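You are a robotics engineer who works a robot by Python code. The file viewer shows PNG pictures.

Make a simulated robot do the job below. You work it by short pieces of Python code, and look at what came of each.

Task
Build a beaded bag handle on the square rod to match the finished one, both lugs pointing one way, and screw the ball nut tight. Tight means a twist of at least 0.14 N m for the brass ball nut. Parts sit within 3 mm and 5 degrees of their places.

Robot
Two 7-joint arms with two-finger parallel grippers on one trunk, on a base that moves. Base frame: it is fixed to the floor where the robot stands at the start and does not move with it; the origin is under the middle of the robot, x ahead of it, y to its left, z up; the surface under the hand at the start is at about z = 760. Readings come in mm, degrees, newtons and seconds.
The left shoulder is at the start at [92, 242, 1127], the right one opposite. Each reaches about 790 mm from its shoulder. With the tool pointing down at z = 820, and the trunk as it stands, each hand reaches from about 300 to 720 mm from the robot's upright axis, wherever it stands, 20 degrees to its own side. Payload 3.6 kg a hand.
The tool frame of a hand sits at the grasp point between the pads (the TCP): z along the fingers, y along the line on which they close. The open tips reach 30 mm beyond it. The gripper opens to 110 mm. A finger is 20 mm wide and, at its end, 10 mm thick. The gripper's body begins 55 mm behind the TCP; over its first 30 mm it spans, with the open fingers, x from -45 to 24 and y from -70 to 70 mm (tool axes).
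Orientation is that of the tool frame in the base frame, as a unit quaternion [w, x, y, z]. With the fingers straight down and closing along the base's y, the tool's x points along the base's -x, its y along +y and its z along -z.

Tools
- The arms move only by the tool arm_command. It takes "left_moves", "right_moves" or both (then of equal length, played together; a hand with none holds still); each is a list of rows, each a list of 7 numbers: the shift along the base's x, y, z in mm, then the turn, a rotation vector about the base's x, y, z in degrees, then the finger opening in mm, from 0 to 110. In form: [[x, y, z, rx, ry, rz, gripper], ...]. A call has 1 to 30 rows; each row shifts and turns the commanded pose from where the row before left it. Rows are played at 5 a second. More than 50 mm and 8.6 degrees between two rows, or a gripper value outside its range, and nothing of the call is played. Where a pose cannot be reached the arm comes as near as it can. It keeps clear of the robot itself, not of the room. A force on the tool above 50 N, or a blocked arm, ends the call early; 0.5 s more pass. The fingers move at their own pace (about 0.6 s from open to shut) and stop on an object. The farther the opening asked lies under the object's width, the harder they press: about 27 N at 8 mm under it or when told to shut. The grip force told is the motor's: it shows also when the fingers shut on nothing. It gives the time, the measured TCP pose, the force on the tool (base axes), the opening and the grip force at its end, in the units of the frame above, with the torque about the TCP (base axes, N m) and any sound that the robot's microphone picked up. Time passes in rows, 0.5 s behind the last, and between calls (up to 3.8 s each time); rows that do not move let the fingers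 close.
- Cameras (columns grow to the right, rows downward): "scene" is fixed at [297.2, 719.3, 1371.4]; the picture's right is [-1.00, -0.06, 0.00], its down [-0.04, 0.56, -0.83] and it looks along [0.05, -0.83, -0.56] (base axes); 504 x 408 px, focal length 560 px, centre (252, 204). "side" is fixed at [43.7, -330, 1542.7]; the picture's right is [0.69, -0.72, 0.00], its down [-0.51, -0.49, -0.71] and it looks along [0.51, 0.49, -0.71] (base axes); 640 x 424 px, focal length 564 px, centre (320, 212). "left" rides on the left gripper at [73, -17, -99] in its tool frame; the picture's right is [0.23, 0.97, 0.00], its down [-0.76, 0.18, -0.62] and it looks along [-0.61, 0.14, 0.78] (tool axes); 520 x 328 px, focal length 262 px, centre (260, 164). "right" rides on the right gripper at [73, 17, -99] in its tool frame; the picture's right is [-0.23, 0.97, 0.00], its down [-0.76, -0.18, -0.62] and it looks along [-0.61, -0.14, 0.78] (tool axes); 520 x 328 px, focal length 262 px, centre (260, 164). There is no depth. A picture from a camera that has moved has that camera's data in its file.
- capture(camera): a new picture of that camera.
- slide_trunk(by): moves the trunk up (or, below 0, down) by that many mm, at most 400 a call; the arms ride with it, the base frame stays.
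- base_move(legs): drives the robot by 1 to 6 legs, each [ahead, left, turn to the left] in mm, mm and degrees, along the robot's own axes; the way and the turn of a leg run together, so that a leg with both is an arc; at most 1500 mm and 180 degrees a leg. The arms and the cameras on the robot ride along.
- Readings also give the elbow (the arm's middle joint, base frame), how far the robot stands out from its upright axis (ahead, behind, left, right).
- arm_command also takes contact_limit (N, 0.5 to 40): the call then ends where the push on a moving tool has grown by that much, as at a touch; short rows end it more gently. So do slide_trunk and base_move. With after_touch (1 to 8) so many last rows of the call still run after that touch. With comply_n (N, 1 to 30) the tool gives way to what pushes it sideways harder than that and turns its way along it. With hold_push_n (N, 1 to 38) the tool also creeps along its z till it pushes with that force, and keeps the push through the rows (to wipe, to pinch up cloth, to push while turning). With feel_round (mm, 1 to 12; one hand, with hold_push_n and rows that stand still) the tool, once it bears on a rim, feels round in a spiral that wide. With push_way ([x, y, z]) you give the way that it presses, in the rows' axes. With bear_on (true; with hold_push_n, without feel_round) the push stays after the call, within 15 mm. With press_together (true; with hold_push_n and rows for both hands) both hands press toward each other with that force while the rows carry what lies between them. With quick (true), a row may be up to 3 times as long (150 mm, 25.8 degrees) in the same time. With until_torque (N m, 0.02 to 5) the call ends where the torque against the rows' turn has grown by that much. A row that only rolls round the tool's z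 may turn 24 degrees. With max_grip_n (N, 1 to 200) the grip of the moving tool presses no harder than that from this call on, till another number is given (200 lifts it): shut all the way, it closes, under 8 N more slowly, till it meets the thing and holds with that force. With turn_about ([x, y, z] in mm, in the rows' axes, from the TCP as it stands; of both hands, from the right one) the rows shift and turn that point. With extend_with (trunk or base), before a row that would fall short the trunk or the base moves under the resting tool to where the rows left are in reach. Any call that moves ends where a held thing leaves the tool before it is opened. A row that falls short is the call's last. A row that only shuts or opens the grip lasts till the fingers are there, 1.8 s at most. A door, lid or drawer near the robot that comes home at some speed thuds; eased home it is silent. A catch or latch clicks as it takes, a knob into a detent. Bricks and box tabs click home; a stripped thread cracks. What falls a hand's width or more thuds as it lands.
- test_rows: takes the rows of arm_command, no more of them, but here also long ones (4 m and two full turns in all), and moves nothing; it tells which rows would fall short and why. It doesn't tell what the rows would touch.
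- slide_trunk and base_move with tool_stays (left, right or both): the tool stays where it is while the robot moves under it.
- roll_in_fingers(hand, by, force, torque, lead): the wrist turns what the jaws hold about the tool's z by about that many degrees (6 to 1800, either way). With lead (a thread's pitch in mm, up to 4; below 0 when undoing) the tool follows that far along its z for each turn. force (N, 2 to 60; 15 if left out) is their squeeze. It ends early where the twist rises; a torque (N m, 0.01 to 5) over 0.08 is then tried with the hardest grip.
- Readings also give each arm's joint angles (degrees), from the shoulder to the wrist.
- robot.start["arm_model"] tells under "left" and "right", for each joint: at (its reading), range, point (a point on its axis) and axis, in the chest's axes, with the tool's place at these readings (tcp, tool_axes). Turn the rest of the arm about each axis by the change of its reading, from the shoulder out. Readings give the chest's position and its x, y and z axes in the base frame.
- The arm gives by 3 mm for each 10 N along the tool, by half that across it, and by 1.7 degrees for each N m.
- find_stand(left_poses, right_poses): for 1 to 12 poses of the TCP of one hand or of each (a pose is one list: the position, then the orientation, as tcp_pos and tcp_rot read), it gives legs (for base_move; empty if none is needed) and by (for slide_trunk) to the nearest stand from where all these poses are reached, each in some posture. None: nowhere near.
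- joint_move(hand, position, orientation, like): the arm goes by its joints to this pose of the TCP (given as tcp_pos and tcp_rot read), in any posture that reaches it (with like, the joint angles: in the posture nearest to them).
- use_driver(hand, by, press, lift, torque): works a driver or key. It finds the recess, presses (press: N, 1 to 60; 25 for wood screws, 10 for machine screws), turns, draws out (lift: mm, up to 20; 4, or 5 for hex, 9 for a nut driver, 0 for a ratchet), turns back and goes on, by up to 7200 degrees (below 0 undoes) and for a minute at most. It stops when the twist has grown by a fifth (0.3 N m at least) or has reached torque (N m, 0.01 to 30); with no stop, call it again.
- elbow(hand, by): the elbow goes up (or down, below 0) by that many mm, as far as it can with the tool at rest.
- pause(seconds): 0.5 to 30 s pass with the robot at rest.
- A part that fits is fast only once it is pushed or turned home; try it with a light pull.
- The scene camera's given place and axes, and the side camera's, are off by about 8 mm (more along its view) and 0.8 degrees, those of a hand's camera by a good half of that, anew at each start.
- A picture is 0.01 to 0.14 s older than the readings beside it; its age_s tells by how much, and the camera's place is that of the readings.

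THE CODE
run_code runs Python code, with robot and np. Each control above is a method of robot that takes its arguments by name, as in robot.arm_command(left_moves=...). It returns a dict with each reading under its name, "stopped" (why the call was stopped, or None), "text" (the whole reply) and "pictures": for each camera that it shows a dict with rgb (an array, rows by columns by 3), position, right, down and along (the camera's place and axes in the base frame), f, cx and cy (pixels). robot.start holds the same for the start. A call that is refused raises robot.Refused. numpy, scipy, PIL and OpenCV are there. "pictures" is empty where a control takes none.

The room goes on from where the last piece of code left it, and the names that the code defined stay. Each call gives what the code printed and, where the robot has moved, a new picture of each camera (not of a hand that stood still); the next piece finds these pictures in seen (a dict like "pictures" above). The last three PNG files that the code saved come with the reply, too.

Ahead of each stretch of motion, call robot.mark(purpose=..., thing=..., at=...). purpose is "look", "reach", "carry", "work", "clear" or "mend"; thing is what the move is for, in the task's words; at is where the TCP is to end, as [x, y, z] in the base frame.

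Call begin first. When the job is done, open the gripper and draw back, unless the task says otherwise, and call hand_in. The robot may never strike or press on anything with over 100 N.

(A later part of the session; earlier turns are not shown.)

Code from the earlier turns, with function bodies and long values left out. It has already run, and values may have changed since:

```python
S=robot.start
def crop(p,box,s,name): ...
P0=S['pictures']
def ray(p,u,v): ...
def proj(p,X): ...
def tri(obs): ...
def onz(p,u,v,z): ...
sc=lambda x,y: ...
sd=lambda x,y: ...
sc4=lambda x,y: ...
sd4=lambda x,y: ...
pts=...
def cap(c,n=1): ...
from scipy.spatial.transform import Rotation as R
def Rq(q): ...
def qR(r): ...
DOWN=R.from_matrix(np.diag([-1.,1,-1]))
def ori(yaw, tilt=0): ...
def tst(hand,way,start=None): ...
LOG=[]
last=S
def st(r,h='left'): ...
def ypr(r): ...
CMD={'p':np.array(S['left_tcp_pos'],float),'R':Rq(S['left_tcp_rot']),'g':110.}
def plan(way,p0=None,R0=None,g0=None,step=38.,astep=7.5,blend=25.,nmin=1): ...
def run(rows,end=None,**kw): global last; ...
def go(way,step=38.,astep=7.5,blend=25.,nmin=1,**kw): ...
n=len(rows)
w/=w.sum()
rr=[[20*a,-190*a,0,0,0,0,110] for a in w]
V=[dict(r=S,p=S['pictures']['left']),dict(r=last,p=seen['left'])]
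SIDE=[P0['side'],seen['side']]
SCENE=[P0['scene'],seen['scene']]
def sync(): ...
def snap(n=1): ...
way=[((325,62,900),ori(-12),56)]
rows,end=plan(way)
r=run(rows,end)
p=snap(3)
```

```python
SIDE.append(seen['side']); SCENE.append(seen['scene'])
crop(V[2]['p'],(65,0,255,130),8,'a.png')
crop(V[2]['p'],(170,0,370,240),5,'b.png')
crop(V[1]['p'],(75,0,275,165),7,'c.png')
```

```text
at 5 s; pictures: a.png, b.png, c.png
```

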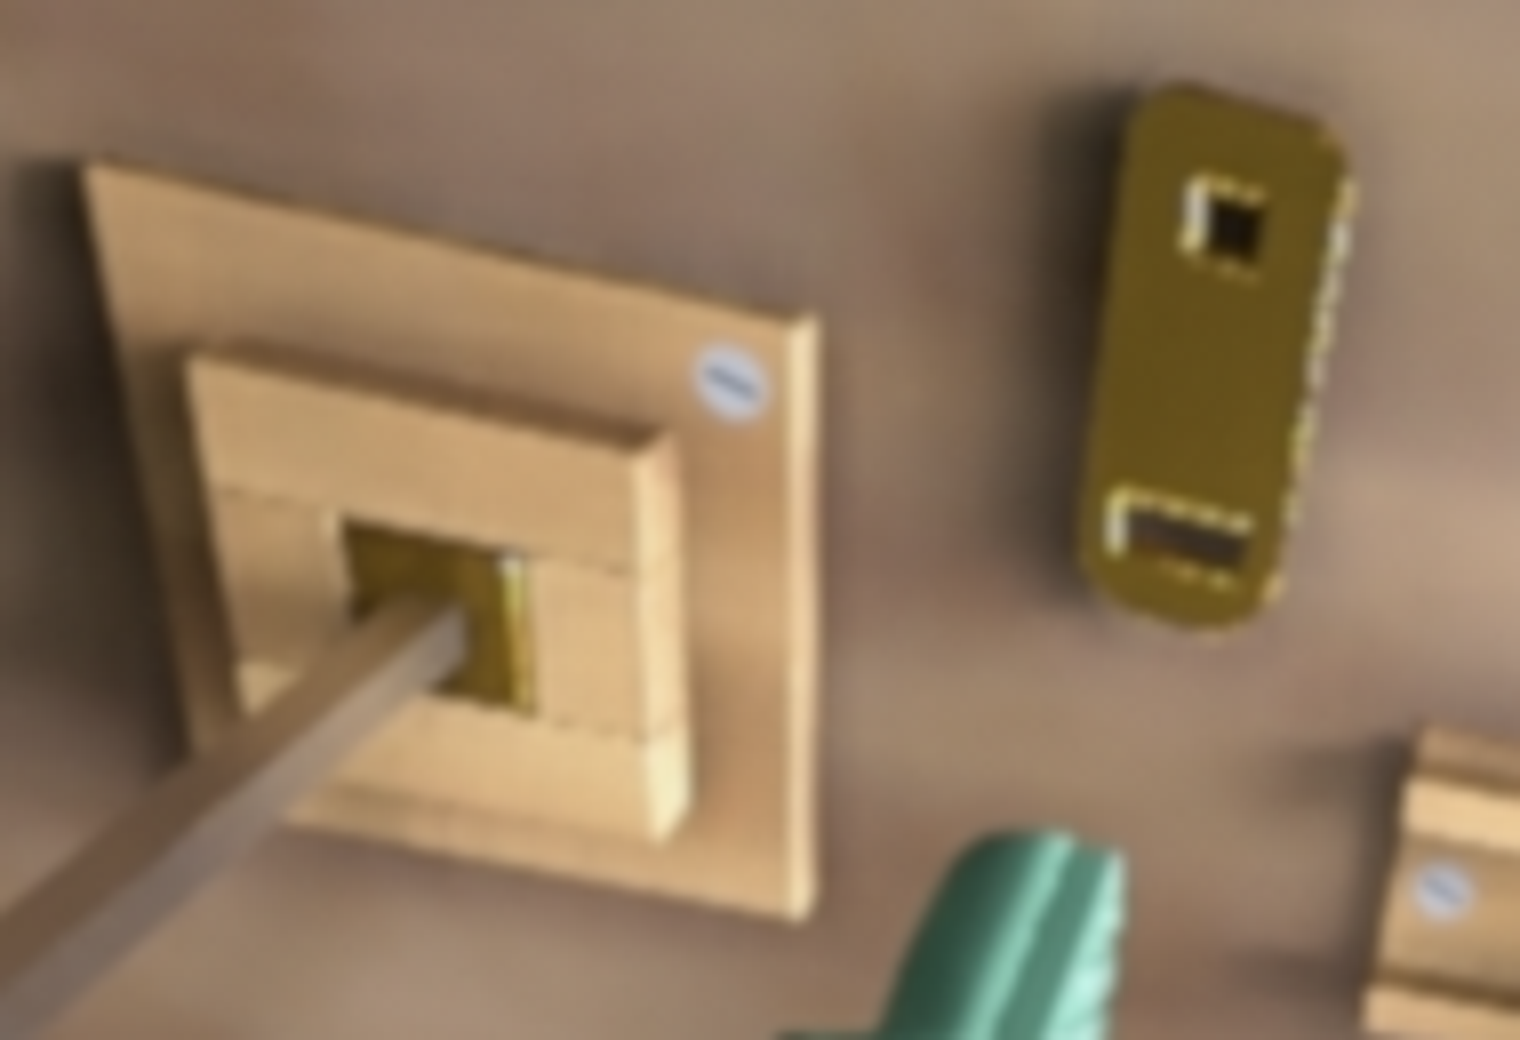

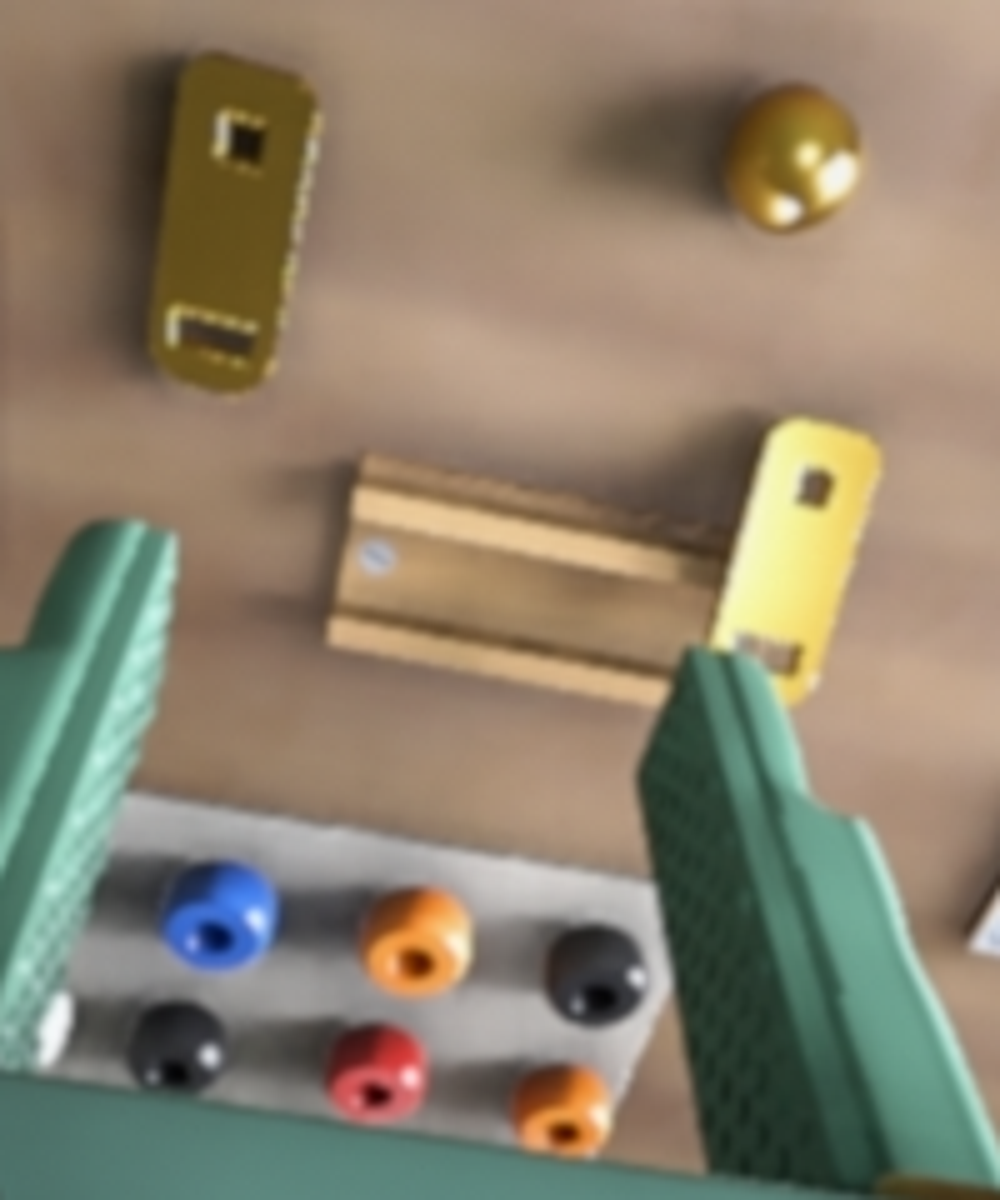

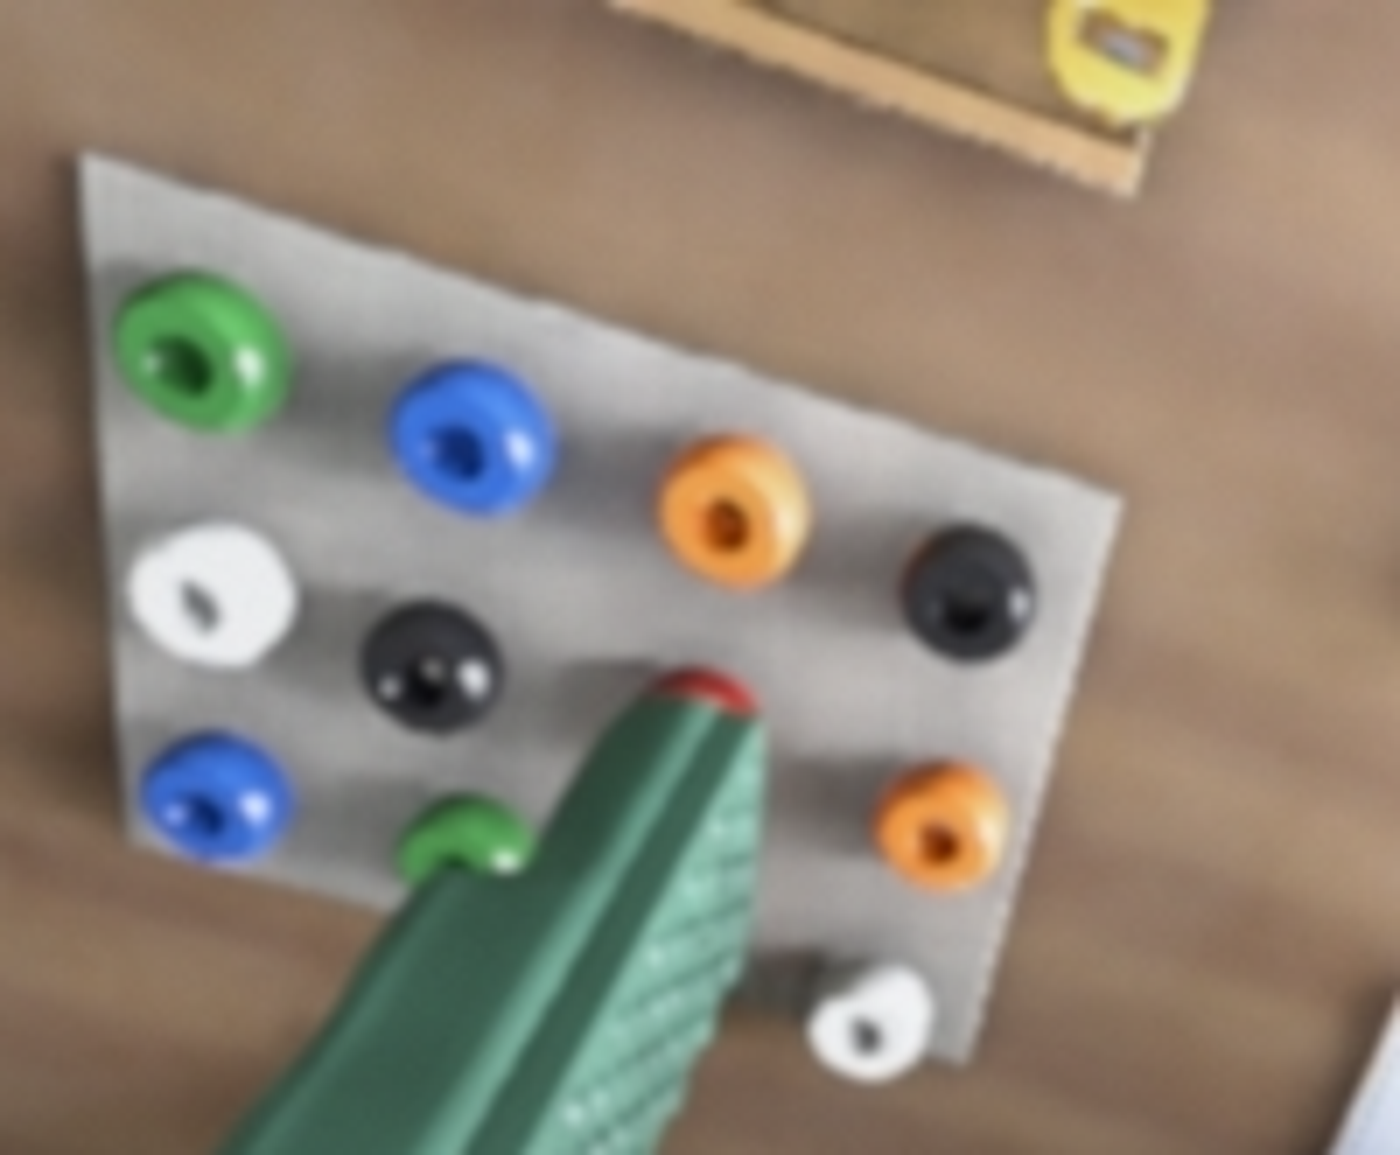

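```python
from scipy.optimize import least_squares
def camM(p): return np.stack([p['right'],p['down'],p['along']],1)
for v in V:
    Rt=Rq(v['r']['left_tcp_rot']); 
    print(v['r']['left_tcp_pos'],Rt.inv().apply(v['p']['position']-np.array(v['r']['left_tcp_pos'])).round(2),(Rt.inv()*R.from_matrix(camM(v['p']))).as_rotvec(degrees=True).round(2))
for i in range(4):
    r=robot.capture(camera='left');p=r['pictures']['left'];print(r['clock'],r['left_tcp_pos'],r['left_tcp_rot'],p['position'],p['along'])
print(seen['left']['position'],seen['left']['along'],last['left_tcp_pos'],last['left_tcp_rot'])
```

```text
[495.3, 258.9, 1154.2] [ 75.4  -16.8  -97.52] [-32.61 -25.76  73.76]
[407.9, 156.4, 1014.2] [ 74.74 -15.01 -98.5 ] [-32.51 -25.79  73.73]
[324.5, 62.7, 899.4] [ 74.79 -16.91 -98.81] [-32.51 -25.81  73.7 ]
Traceback (most recent call last):
  File "code9", line 8, in <module>
    r=robot.capture(camera='left');p=r['pictures']['left'];print(r['clock'],r['left_tcp_pos'],r['left_tcp_rot'],p['position'],p['along'])
                                                                 ~^^^^^^^^^
KeyError: 'clock'
at 5 s; pictures: none, as the robot has not moved
```

```python
for i in range(3):
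    r=robot.capture(camera='left');p=r['pictures']['left'];print({k:v for k,v in r.items() if k!='pictures'},p['position'],p['along'])
print(seen['left']['position'],seen['left']['along'],last['left_tcp_pos'],last['left_tcp_rot'])
print(V[2]['p']['position'],V[2]['r']['left_tcp_pos'])
```

```text
{'stopped': None, 'text': 'taken', 'taken': ''} [248.2  61.7 998.5] [ 0.6204  0.0125 -0.7842]
{'stopped': None, 'text': 'taken', 'taken': ''} [248.2  61.7 998.5] [ 0.6204  0.0125 -0.7842]
{'stopped': None, 'text': 'taken', 'taken': ''} [248.2  61.7 998.5] [ 0.6204  0.0125 -0.7842]
[248.2  61.7 998.5] [ 0.6204  0.0125 -0.7842] [324.5, 62.7, 899.4] [-0.002, 0.106, 0.994, 0.001]
[248.2  61.7 998.5] [324.5, 62.7, 899.4]
at 5 s; pictures: none, as the robot has not moved
```

```python
MT0=np.array([75.,-16.4,-98.3]); MR0=R.from_rotvec([-32.53,-25.79,73.72],degrees=True)
def toolpose(v):
    Rt=R.from_matrix(camM(v['p']))*MR0.inv()
    return np.array(v['r']['left_tcp_pos'],float),Rt
OBS={}  # name -> list of (view,u,v,sigma)
def ob(name,view,uv,s=.5): OBS.setdefault(name,[]).append((view,uv[0],uv[1],s))
for k,(a,b) in pts.items(): ob(k,'scene',a,.4); ob(k,'side',b,.4)
a=lambda x,y:(65+x/8,y/8); b=lambda x,y:(170+x/5,y/5); c=lambda x,y:(75+x/7,y/7); d=lambda x,y:(x/6,y/6)
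for k,uv in dict(scr1=a(731,383),scr3=a(1443,892),basec1=a(795,325),basec2=a(795,920),lugA_sq=a(1222,222),lugA_slot=a(1178,538),ball=b(795,159),lugB_sq=b(815,486),lugB_slot=b(768,655),blue1=b(220,915),or1=b(417,941),blk1=b(597,974),blk2=b(179,1049),red=b(377,1074),or2=b(562,1110)).items(): ob(k,2,uv)
for k,uv in dict(green1=c(203,351),blue1=c(472,438),or1=c(734,511),blk1=c(968,592),wh1=c(213,594),blk2=c(432,665),or2=c(941,826),blue2=c(217,797),mat1=c(82,152),mat2=c(1123,498),mat3=c(128,840),lugB_slot=c(1124,42)).items(): ob(k,1,uv)
for k,uv in dict(green2=d(567,63),or3=d(732,145),wh2=d(895,261),or2=d(950,76),mat3=d(290,25)).items(): ob(k,0,uv)
FOBS=[(2,-1,1,a(1122,850)),(2,1,1,b(690,648)),(2,1,-1,b(638,775)),(1,-1,1,c(765,712))]
BEADS=['green1','blue1','or1','blk1','wh1','blk2','red','or2','blue2','green2','or3','wh2']
def mkcam(p,pos,Rm):
    M=Rm.as_matrix(); q=dict(p); q.update(position=pos,right=M[:,0],down=M[:,1],along=M[:,2]); return q
CAL={}
def ba(verbose=True):
    names=[k for k in OBS if len(OBS[k])>=2]
    views=sorted({o[0] for k in names for o in OBS[k] if not isinstance(o[0],str)})
    TP={i:toolpose(V[i]) for i in views}
    def cams(x):
        C={}
        for j,nm in enumerate(['side','scene']):
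            p=P0[nm]; C[nm]=mkcam(p,p['position']+x[6+6*j:9+6*j],R.from_rotvec(x[9+6*j:12+6*j],degrees=True)*R.from_matrix(camM(p)))
        mt=MT0+x[:3]; mr=R.from_rotvec(x[3:6],degrees=True)*MR0
        for j,i in enumerate(views):
            e=x[20+6*j:26+6*j]; t,Rt=TP[i]; Rt=R.from_rotvec(e[3:],degrees=True)*Rt
            C[i]=mkcam(V[i]['p'],t+e[:3]+Rt.apply(mt),Rt*mr)
        C['tool']=mkcam(V[0]['p'],mt,mr)
        return C,mt,mr
    n0=20+6*len(views)
    C,_,_=cams(np.zeros(n0))
    X0=np.array([tri([(C[o[0]],o[1],o[2]) for o in OBS[k]])[0] for k in names])
    def f(x):
        C,mt,mr=cams(x); X=dict(zip(names,x[n0:].reshape(-1,3))); res=[]
        for k in names:
            for o in OBS[k]: res+=list((proj(C[o[0]],X[k])-o[1:3])/o[3])
        for i,sy,sx,uv in FOBS:
            res+=list((proj(C['tool'],[sx*(10+x[18]),sy*V[i]['r']['left_grip_width']/2,30+x[19]])-uv)/.7)
        res+=list(x[:3]/3)+list(x[3:6]/.4)+[x[18]/1.,x[19]/.7]
        for j in range(2): res+=list(x[6+6*j:9+6*j]/7)+list(x[9+6*j:12+6*j]/.6)
        for j in range(len(views)): res+=list(x[20+6*j:23+6*j]/.4)+list(x[23+6*j:26+6*j]/.08)
        zb=np.array([X[k][2] for k in BEADS]); res+=list((zb-zb.mean())/.15)
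        for g in LEVEL:
            zb=np.array([X[k][2] for k in g if k in X]); res+=list((zb-zb.mean())/.2)
        return np.array(res)
    s=least_squares(f,np.r_[np.zeros(n0),X0.ravel()],loss='soft_l1',f_scale=1.5)
    C,mt,mr=cams(s.x); X=dict(zip(names,s.x[n0:].reshape(-1,3)))
    sg=np.sqrt(np.diag(np.linalg.inv(s.jac.T@s.jac)))
    CAL.update(C=C,mt=mt,mr=mr,X=X,x=s.x)
    print('mount',mt.round(2),s.x[3:6].round(2),'+-',sg[:6].round(2),'side',s.x[6:12].round(2),'scene',s.x[12:18].round(2),'fing',s.x[18:20].round(2),'cost',s.cost.round(1),len(s.fun))
    if verbose:
        for j,k in enumerate(names): print(k,X[k].round(1),sg[n0+3*j:n0+3*j+3].round(1),[(o[0],*map(float,np.round(proj(C[o[0]],X[k])-o[1:3],1))) for o in OBS[k]])
        for i,sy,sx,uv in FOBS: print(i,sy,sx,(proj(C['tool'],[sx*(10+s.x[18]),sy*V[i]['r']['left_grip_width']/2,30+s.x[19]])-uv).round(1))
        print(s.x[20:n0].reshape(-1,6).round(2))
LEVEL=[['mat1','mat2','mat3'],['basec1','basec2','basec3'],['scr1','scr2'],['lugA_sq','lugA_slot']]
ba()
```

```text
mount [ 75.89 -14.48 -95.77] [ 0.14  0.08 -0.13] +- [0.72 0.61 1.07 0.17 0.22 0.22] side [ 1.74  2.42 -6.17  0.06  0.44 -0.09] scene [-6.43  4.93 -0.09 -0.79  0.27  0.33] fing [-0.6  -0.17] cost 15.5 240
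ball [293.7 120.8 763.3] [0.9 0.7 1.7] [('scene', 0.1, 0.1), ('side', -0.2, 0.0), (2, -0.1, 0.2)]
lugA_sq [292.7  31.2 761.5] [0.9 0.7 1.7] [('scene', -0.3, -0.2), ('side', -0.1, 0.2), (2, 0.1, -0.0)]
lugA_slot [324.1  23.6 761.5] [1.  0.8 1.7] [('scene', -0.1, 0.1), ('side', -0.0, -0.1), (2, -0.1, -0.1)]
lugB_sq [348.3 134.5 765.2] [1.  0.8 1.7] [('scene', -0.0, -0.1), ('side', 0.2, 0.0), (2, 0.2, -0.1)]
lugB_slot [377.9 128.1 777.3] [1.  0.7 1.6] [('scene', -0.2, 0.1), ('side', -0.2, -0.1), (2, -0.1, 0.1), (1, -0.2, -0.2)]
rodbase [331.4 -55.5 771.2] [1.2 1.1 1.8] [('scene', 0.1, 0.1), ('side', 0.1, -0.1)]
scr1 [309.2 -22.2 760.7] [1.  0.9 1.7] [('scene', 0.1, 0.0), ('side', 0.1, -0.2), (2, -0.1, -0.0)]
scr2 [353.2 -88.7 760.7] [1.3 1.2 1.7] [('scene', 0.0, 0.1), ('side', 0.1, -0.0)]
scr3 [368.2  52.1 758. ] [1.1 0.8 1.7] [('scene', 0.1, 0.0), ('side', 0.2, -0.2), (2, 0.0, -0.1)]
basec1 [303.6 -14.4 760.1] [1.  0.9 1.7] [('scene', -0.1, 0.2), ('side', -0.0, 0.2), (2, -0.0, 0.1)]
basec2 [372.2 -28.2 760.1] [1.2 1.  1.7] [('scene', 0.1, -0.4), ('side', 0.4, -0.1), (2, 0.4, -0.4)]
basec3 [357.9 -96.3 760.1] [1.3 1.2 1.7] [('scene', 0.1, -0.2), ('side', -0.0, -0.1)]
mat1 [419.8 -49.2 758.5] [1.4 1.2 1.6] [('scene', -0.3, -0.0), ('side', -0.4, 0.1), (1, -0.3, 0.1)]
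mat2 [456.1 131.7 758.6] [1.3 1.  1.6] [('scene', 0.2, 0.4), ('side', 0.1, -0.1), (1, -0.3, 0.1)]
mat3 [556.9 -76.7 758.5] [1.9 1.6 1.7] [('scene', -0.2, 0.1), ('side', -0.1, -0.2), (1, -0.1, -0.3), (0, -0.3, 0.1)]
green1 [447.8 -31.4 767.4] [1.4 1.1 1.5] [('scene', -0.0, 0.0), ('side', -0.1, 0.2), (1, 0.0, 0.2)]
blue1 [456.9  14.1 767.4] [1.3 1.  1.5] [('scene', 0.1, -0.0), ('side', 0.1, -0.0), (2, -0.1, 0.1), (1, 0.2, -0.0)]
or1 [464.4  60.6 767.4] [1.3 1.  1.5] [('scene', 0.1, 0.0), ('side', 0.1, -0.0), (2, 0.0, 0.1), (1, 0.1, -0.1)]
blk1 [475.  104.5 767.4] [1.3 1.  1.5] [('scene', 0.2, -0.0), ('side', -0.0, 0.2), (2, -0.1, 0.3), (1, 0.3, 0.3)]
wh1 [493.5 -40.1 767.4] [1.6 1.3 1.5] [('scene', -0.1, 0.2), ('side', 0.1, 0.2), (1, 0.1, -0.1)]
blk2 [503.7  -0.8 767.4] [1.6 1.2 1.5] [('scene', 0.1, -0.1), ('side', -0.3, 0.0), (2, -0.2, 0.0), (1, 0.1, 0.3)]
red [511.8  50.2 767.4] [1.6 1.2 1.5] [('scene', -0.2, -0.1), ('side', -0.1, -0.0), (2, -0.1, -0.3)]
or2 [526.2  99.8 767.4] [1.5 1.1 1.5] [('scene', 0.1, -0.2), ('side', 0.0, 0.0), (2, -0.0, 0.2), (1, 0.3, -0.0), (0, 0.0, 0.1)]
blue2 [538.9 -49.7 767.4] [1.7 1.4 1.5] [('scene', 0.1, -0.1), ('side', 0.0, -0.0), (1, 0.1, 0.1)]
green2 [ 5.466e+02 -2.000e-01  7.674e+02] [1.7 1.4 1.5] [('scene', -0.0, -0.1), ('side', -0.0, 0.0), (0, 0.1, -0.0)]
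or3 [557.1  41.1 767.4] [1.7 1.3 1.5] [('scene', -0.0, 0.1), ('side', 0.0, 0.1), (0, 0.0, 0.0)]
wh2 [577.3  84.  767.4] [1.7 1.4 1.5] [('scene', -0.1, 0.1), ('side', 0.1, -0.0), (0, -0.0, -0.2)]
2 -1 1 [0.  0.3]
2 1 1 [ 0.2 -1.2]
2 1 -1 [-0.2 -0. ]
1 -1 1 [0.  0.4]
[[-0.07 -0.08  0.03 -0.03  0.02 -0.01]
 [ 0.13  0.15  0.    0.02 -0.02  0.04]
 [-0.05 -0.09 -0.01  0.01 -0.01 -0.04]]
at 5 s; pictures: none, as the robot has not moved
```

```python
r=go([((294,31.5,822),ori(-13.6),42)],step=30)
p=snap(3)
crop(p,(150,20,370,200),6,'a.png'); crop(p,(0,0,520,240),3,'b.png')
for tail in ([((294,31,790),ori(-13.6),20),((296,28,900),ori(10),20),((318,-15,1000),ori(55),20),((331.4,-55.5,1005),ori(79),20),((331.4,-55.5,890),ori(79),20)],):
    rows,end=plan(tail); print(len(rows),robot.test_rows(left_moves=rows)['text'])
print(r['text'])
```

```text
t 5.5 pos [308.5, 47.7, 858.6] ypr [-12.86   0.38   0.3 ] F [-0.3, -0.2, 0.4] M [0.02, 0.02, -0.02] w 44.4 gf 0.1 stop None
18 left hand would fall short: row 3, 4, 5, 6, 7, 8, 9, 10, 11, 12, 13, 14 (row 3: the arm would meet the robot's body; short by 29.0 mm and 6.0 degrees; another posture of the arm reaches the last pose; with extend_with the robot looks for a place from which the rows are in reach)
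clock: 5.5
left_tcp_pos: [308.5, 47.7, 858.6]
left_tcp_rot: [-0.003, 0.112, 0.994, 0.003]
left_force: [-0.3, -0.2, 0.4]
left_moment: [0.02, 0.02, -0.02]
left_grip_width: 44.4
left_gripper_force: 0.1
left_joint angles: [100.3, 18.7, -105.4, 131.4, 107.3, -95.0, 129.7]
left_elbow: [397.0, 314.2, 1110.2]
left hand out of reach, approached as far as the arm can: row 3 (row 3: the arm would meet the robot's body; short by 27.0 mm and 0.0 degrees)
right_tcp_pos: [397.5, -295.8, 1152.1]
right_tcp_rot: [0.0, 0.0, 1.0, 0.001]
right_force: [0.4, 0.6, -0.3]
right_moment: [0.0, 0.03, 0.0]
right_grip_width: 109.7
right_gripper_force: 0.1
right_joint angles: [169.7, 55.7, -130.7, 113.8, -91.5, 117.4, -172.7]
right_elbow: [183.0, -489.3, 1297.1]
left joints allow a turn about the tool's z of: [330.0, 0.0]
trunk travel left (down, up): [-244.0, 519.0]
robot x, y, heading: [-0.5, -0.4, 0.2]
stands out: [464.0, 315.0, 385.0, 564.0]
chest position: [74.5, -0.6, 1128.3]
chest axes: [[0.9788, 0.0001, -0.2047], [0.0, 1.0, 0.0003], [0.2047, -0.0003, 0.9788]]
at 6 s; pictures: scene, left, side, a.png, b.png
```

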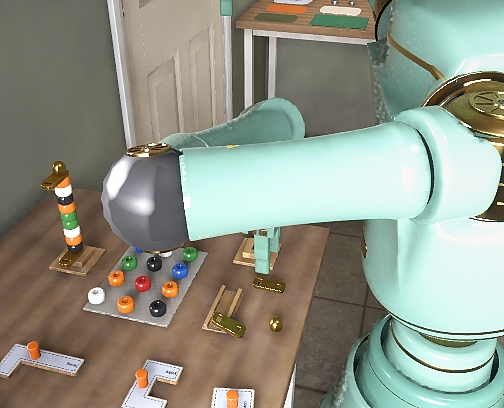

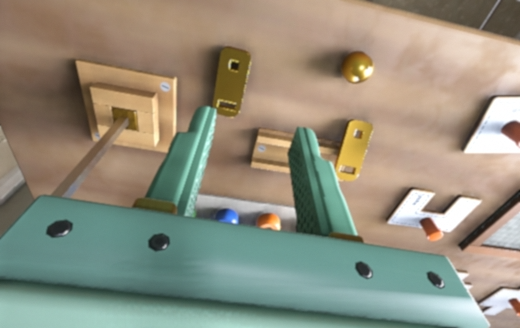

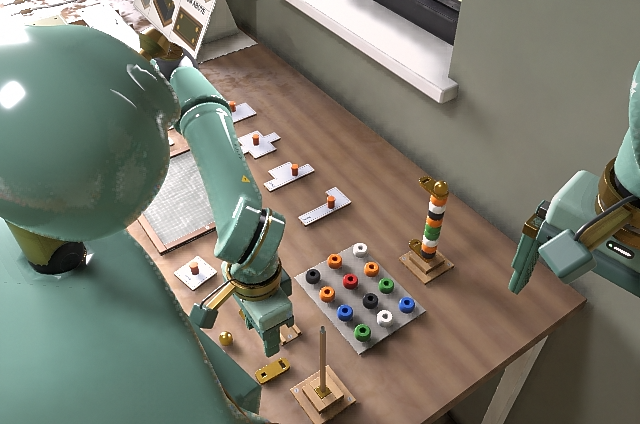

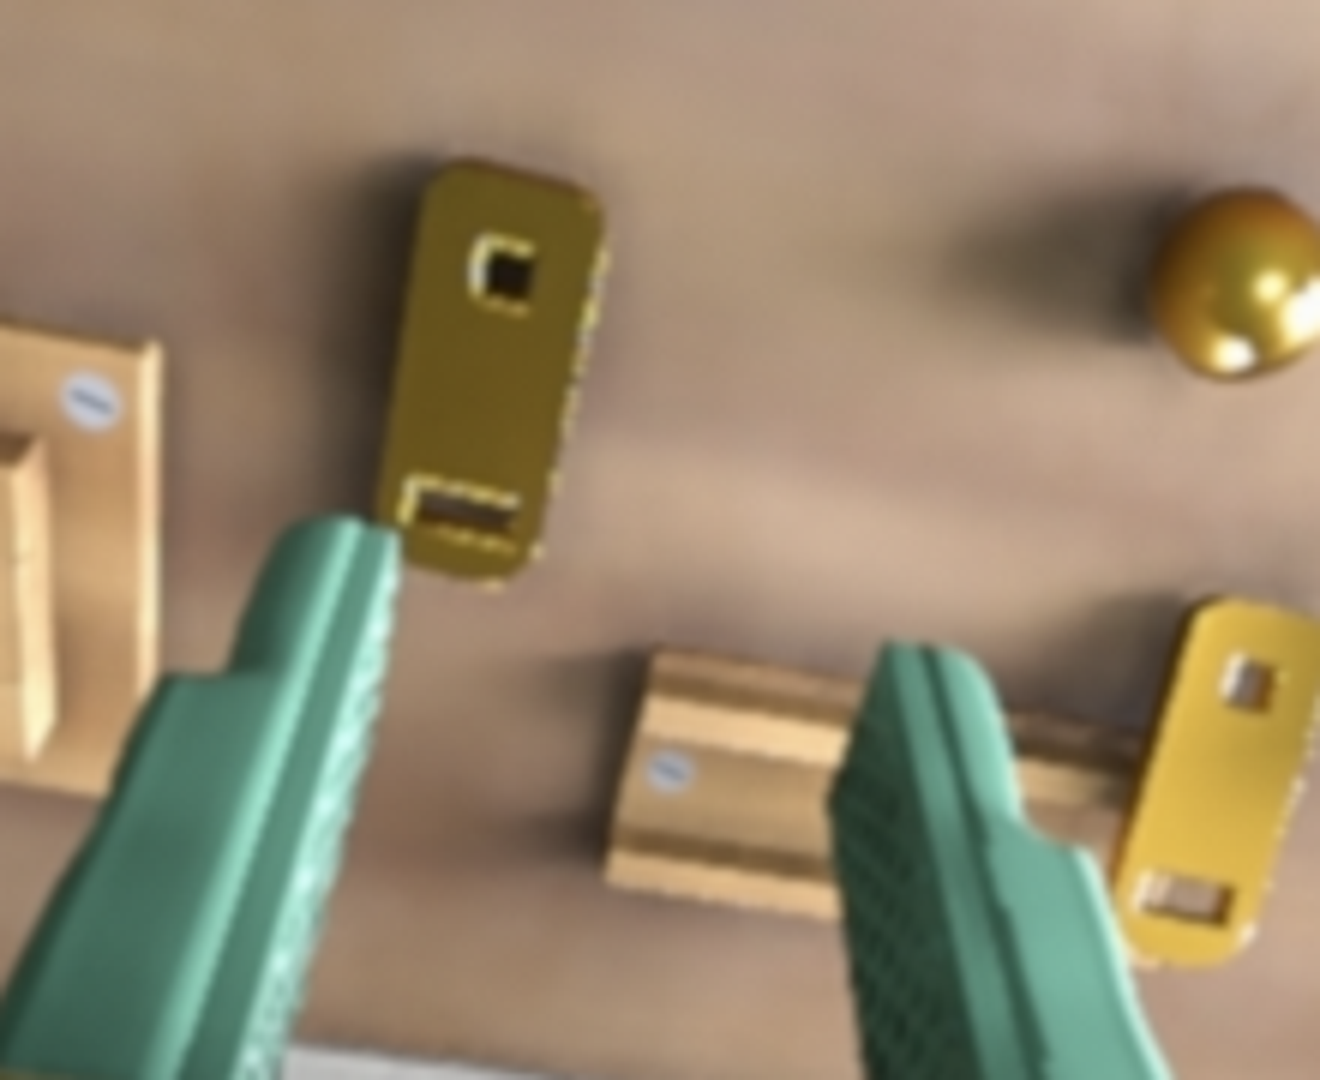

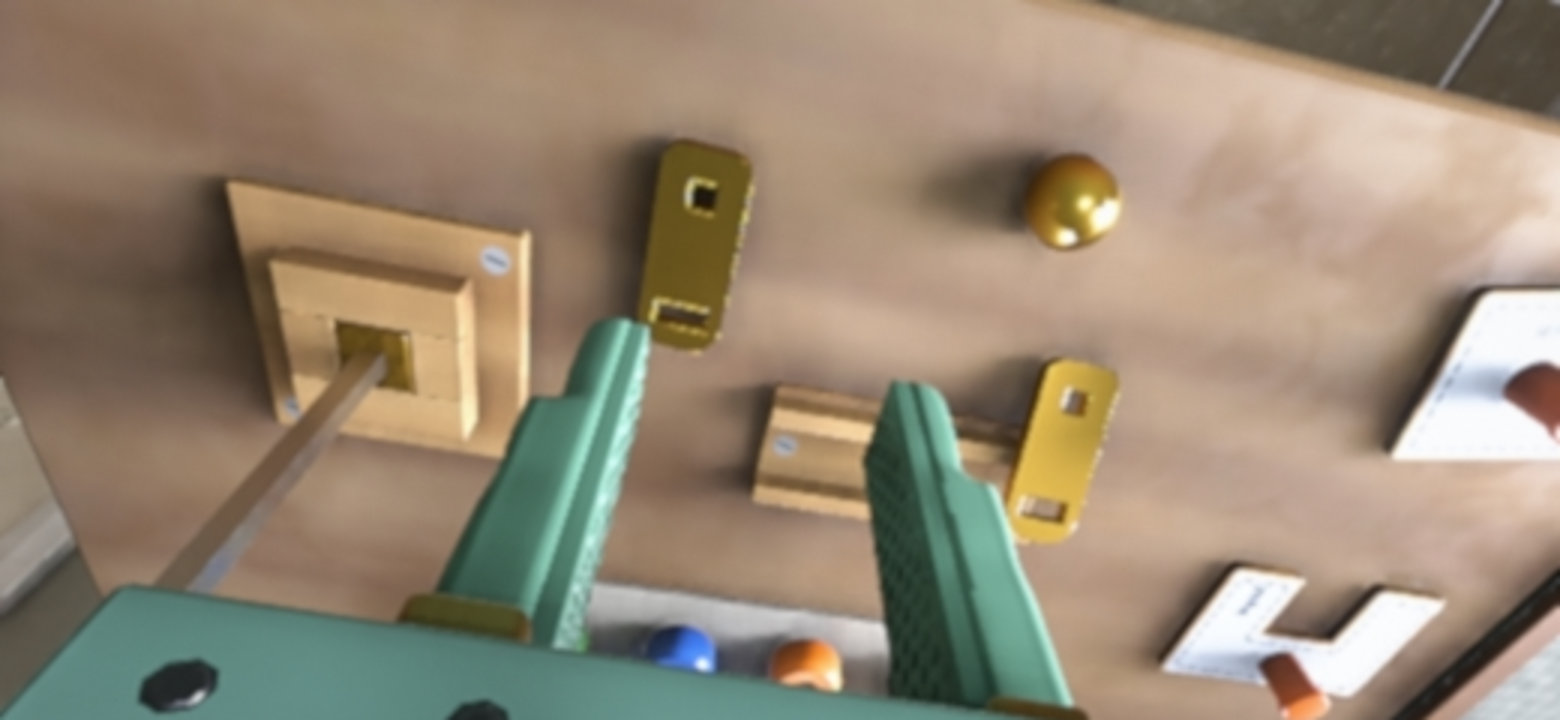

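```python
sync(); CMD['g']=44.
def run(rows,end=None,**kw):
    global last
    r=robot.arm_command(left_moves=rows,**kw); last=r; LOG.append(r)
    short='out of reach' in r['text']
    if end is not None and not r['stopped'] and not short:
        CMD.update(p=end[0].copy(),R=end[1],g=end[2])
    else:
        CMD.update(p=np.array(r['left_tcp_pos'],float),R=Rq(r['left_tcp_rot']),g=rows[-1][6])
    st(r)
    for l in r['text'].split('\n'):
        if not l.startswith(('clock','left_','right_','trunk travel','robot x','stands out','chest')): print('   >',l)
    return r
def tway(way):
    p,Rr=CMD['p'],CMD['R']; rows=[]
    for w in way:
        rows.append([*map(float,np.array(w[0])-p),*map(float,(w[1]*Rr.inv()).as_rotvec(degrees=True)),float(w[2])]); p,Rr=np.array(w[0],float),w[1]
    return robot.test_rows(left_moves=rows)['text']
A=[((312,46,850),ori(-100),42),((294,31.5,822),ori(-193.6),42),((293,31,785),ori(-193.6),42),((300,35,900),ori(-170),20),((325,-10,1000),ori(-120),20),((331.4,-55.5,995),ori(-101),20),((331.4,-55.5,890),ori(-101),20),((331.4,-55.5,995),ori(-101),20)]
print('A',tway(A))
for k in ['blk1','wh1','wh2','green1','green2','or3']:
    x=CAL['X'][k]; print(k,tway(A+[((x[0],x[1],850),ori(-101),36),((x[0],x[1],790),ori(-101),36),((331.4,-55.5,995),ori(-101),20)]))
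print('B',tway(A+[((335,137,850),ori(-192,-22),36),((340,136,790),ori(-192,-22),36),((331.4,-55.5,995),ori(-101),20)]))
for y in (-101,-140,-60): print('nut',y,tway(A+[((294,121,850),ori(y),36),((294,121,786),ori(y),36),((331.4,-55.5,995),ori(y),20)]))
```

```text
A every row is in reach
blk1 every row is in reach
wh1 every row is in reach
wh2 every row is in reach
green1 every row is in reach
green2 every row is in reach
or3 every row is in reach
B left hand would fall short: row 9, 10 (row 9: joint 4 at its end (1 is at the shoulder); short by 50.0 mm and 19.0 degrees; another posture of the arm reaches the last pose; with extend_with the robot looks for a place from which the rows are in reach)
nut -101 every row is in reach
nut -140 every row is in reach
nut -60 every row is in reach
at 6 s; pictures: scene, side
```

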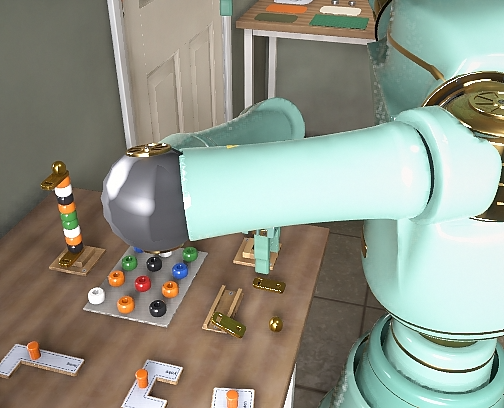

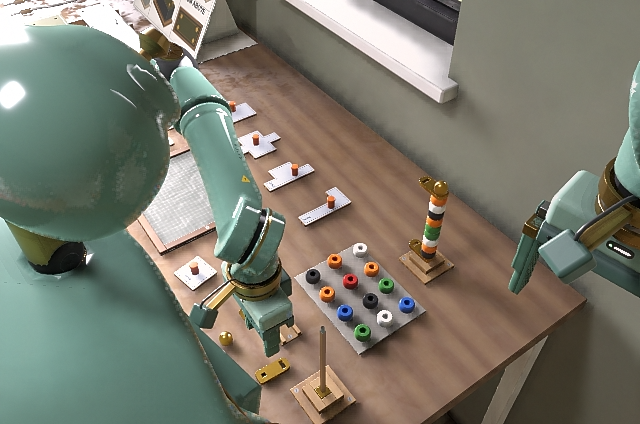

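```python
robot.mark(purpose='reach',thing='first lug',at=[293,31,787])
rows,end=plan([((310,45,848),ori(-100),42),((294,31.5,820),ori(-193.6),42)],astep=8.3)
print(len(rows),robot.test_rows(left_moves=rows)['text'])
r=run(rows,end)
p=snap(3)
crop(p,(150,20,370,200),6,'a.png'); crop(p,(0,0,520,240),3,'b.png')
print(r['left_joint angles'])
```

```text
23 every row is in reach
t 10.6 pos [292.6, 30.9, 819.9] ypr [165.98  -0.38  -0.3 ] F [0.6, 0.8, 0.2] M [0.0, -0.01, 0.03] w 42.1 gf 0.1 stop None
   > left joints allow a turn about the tool's z of: [140.0, -160.0]
[77.3, 17.4, -94.8, 128.2, 103.8, -117.0, -44.1]
at 11 s; pictures: scene, left, side, a.png, b.png
```

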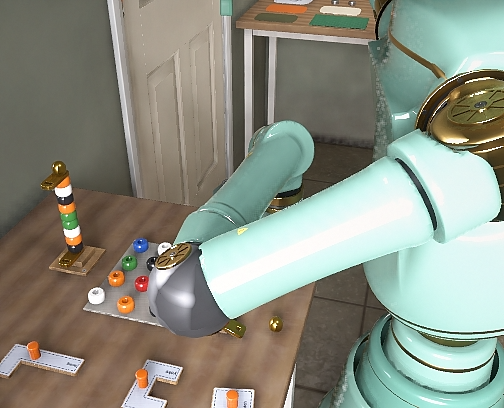

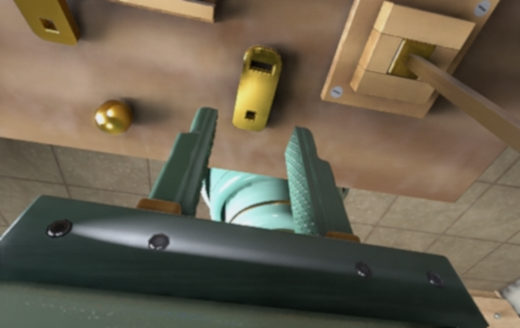

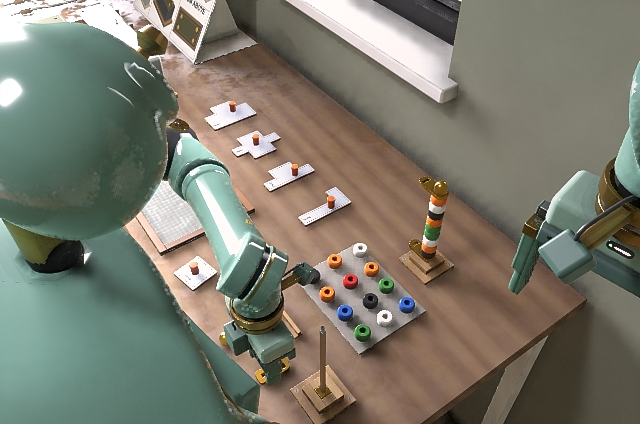

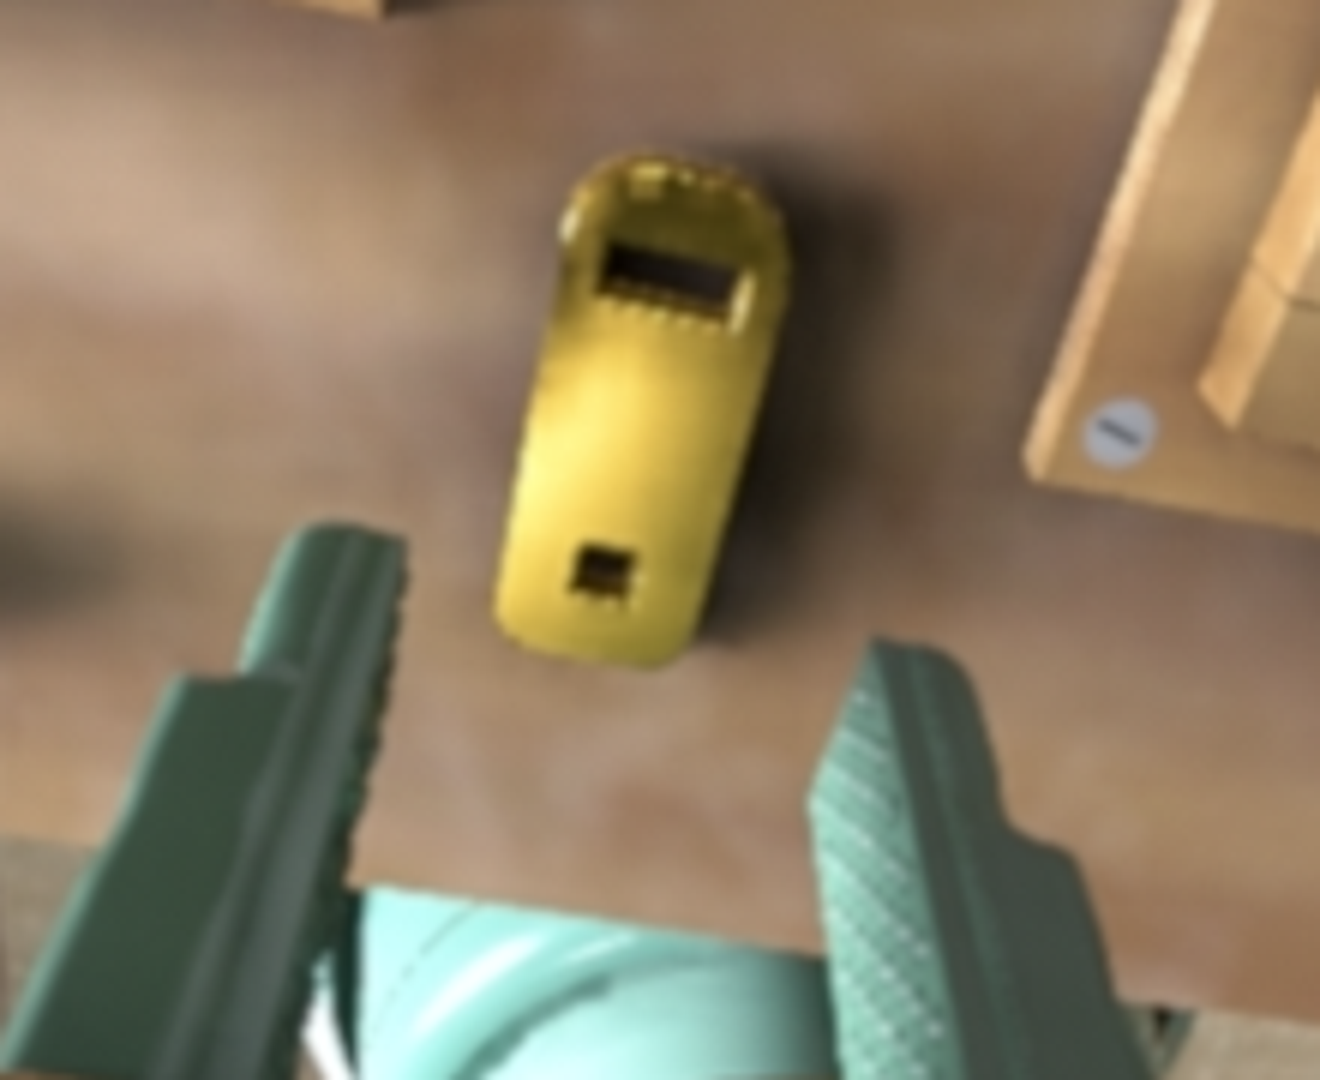

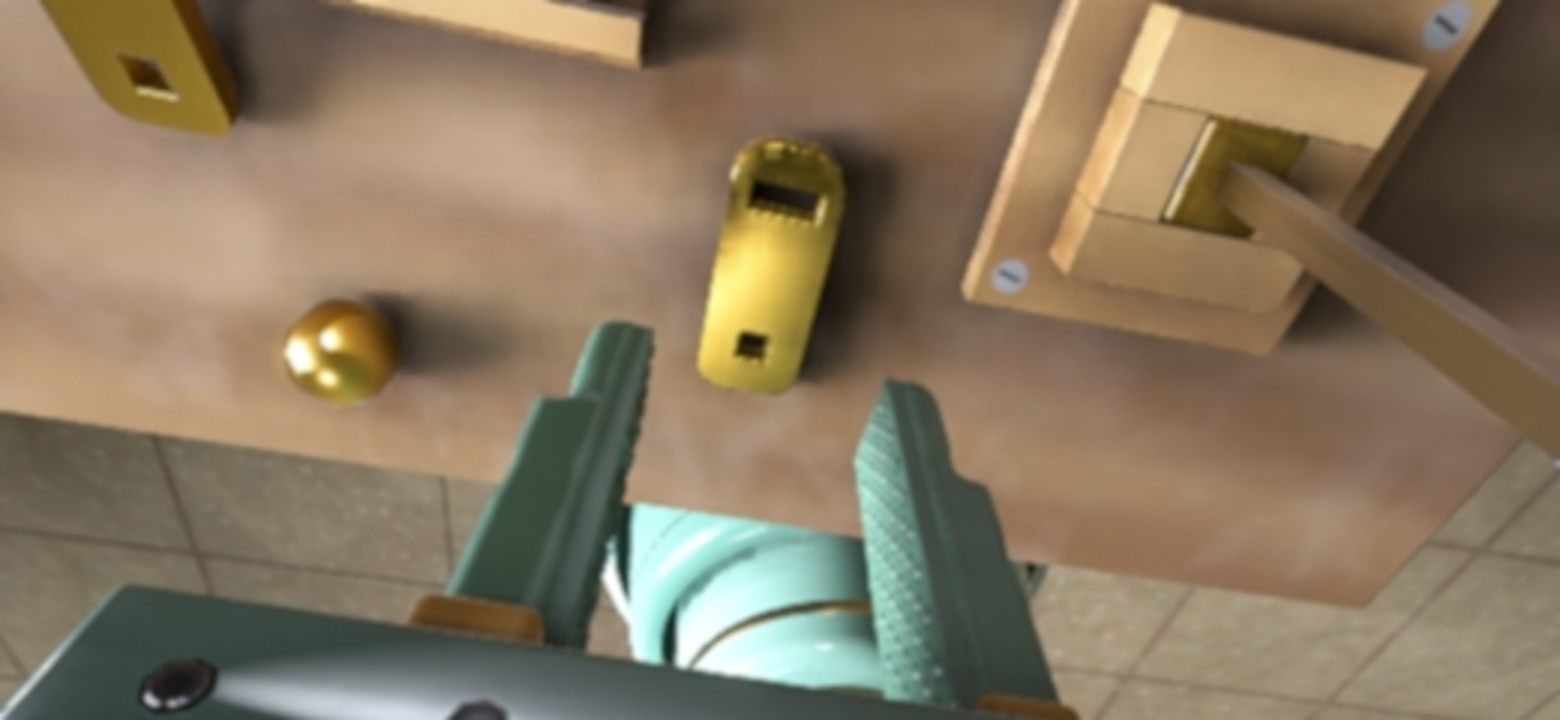

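```python
crop(V[3]['p'],(65,50,195,165),9,'a.png')
crop(V[4]['p'],(315,0,520,160),7,'b.png')
crop(V[4]['p'],(0,0,150,145),7,'c.png')
```

```text
at 11 s; pictures: a.png, b.png, c.png
```

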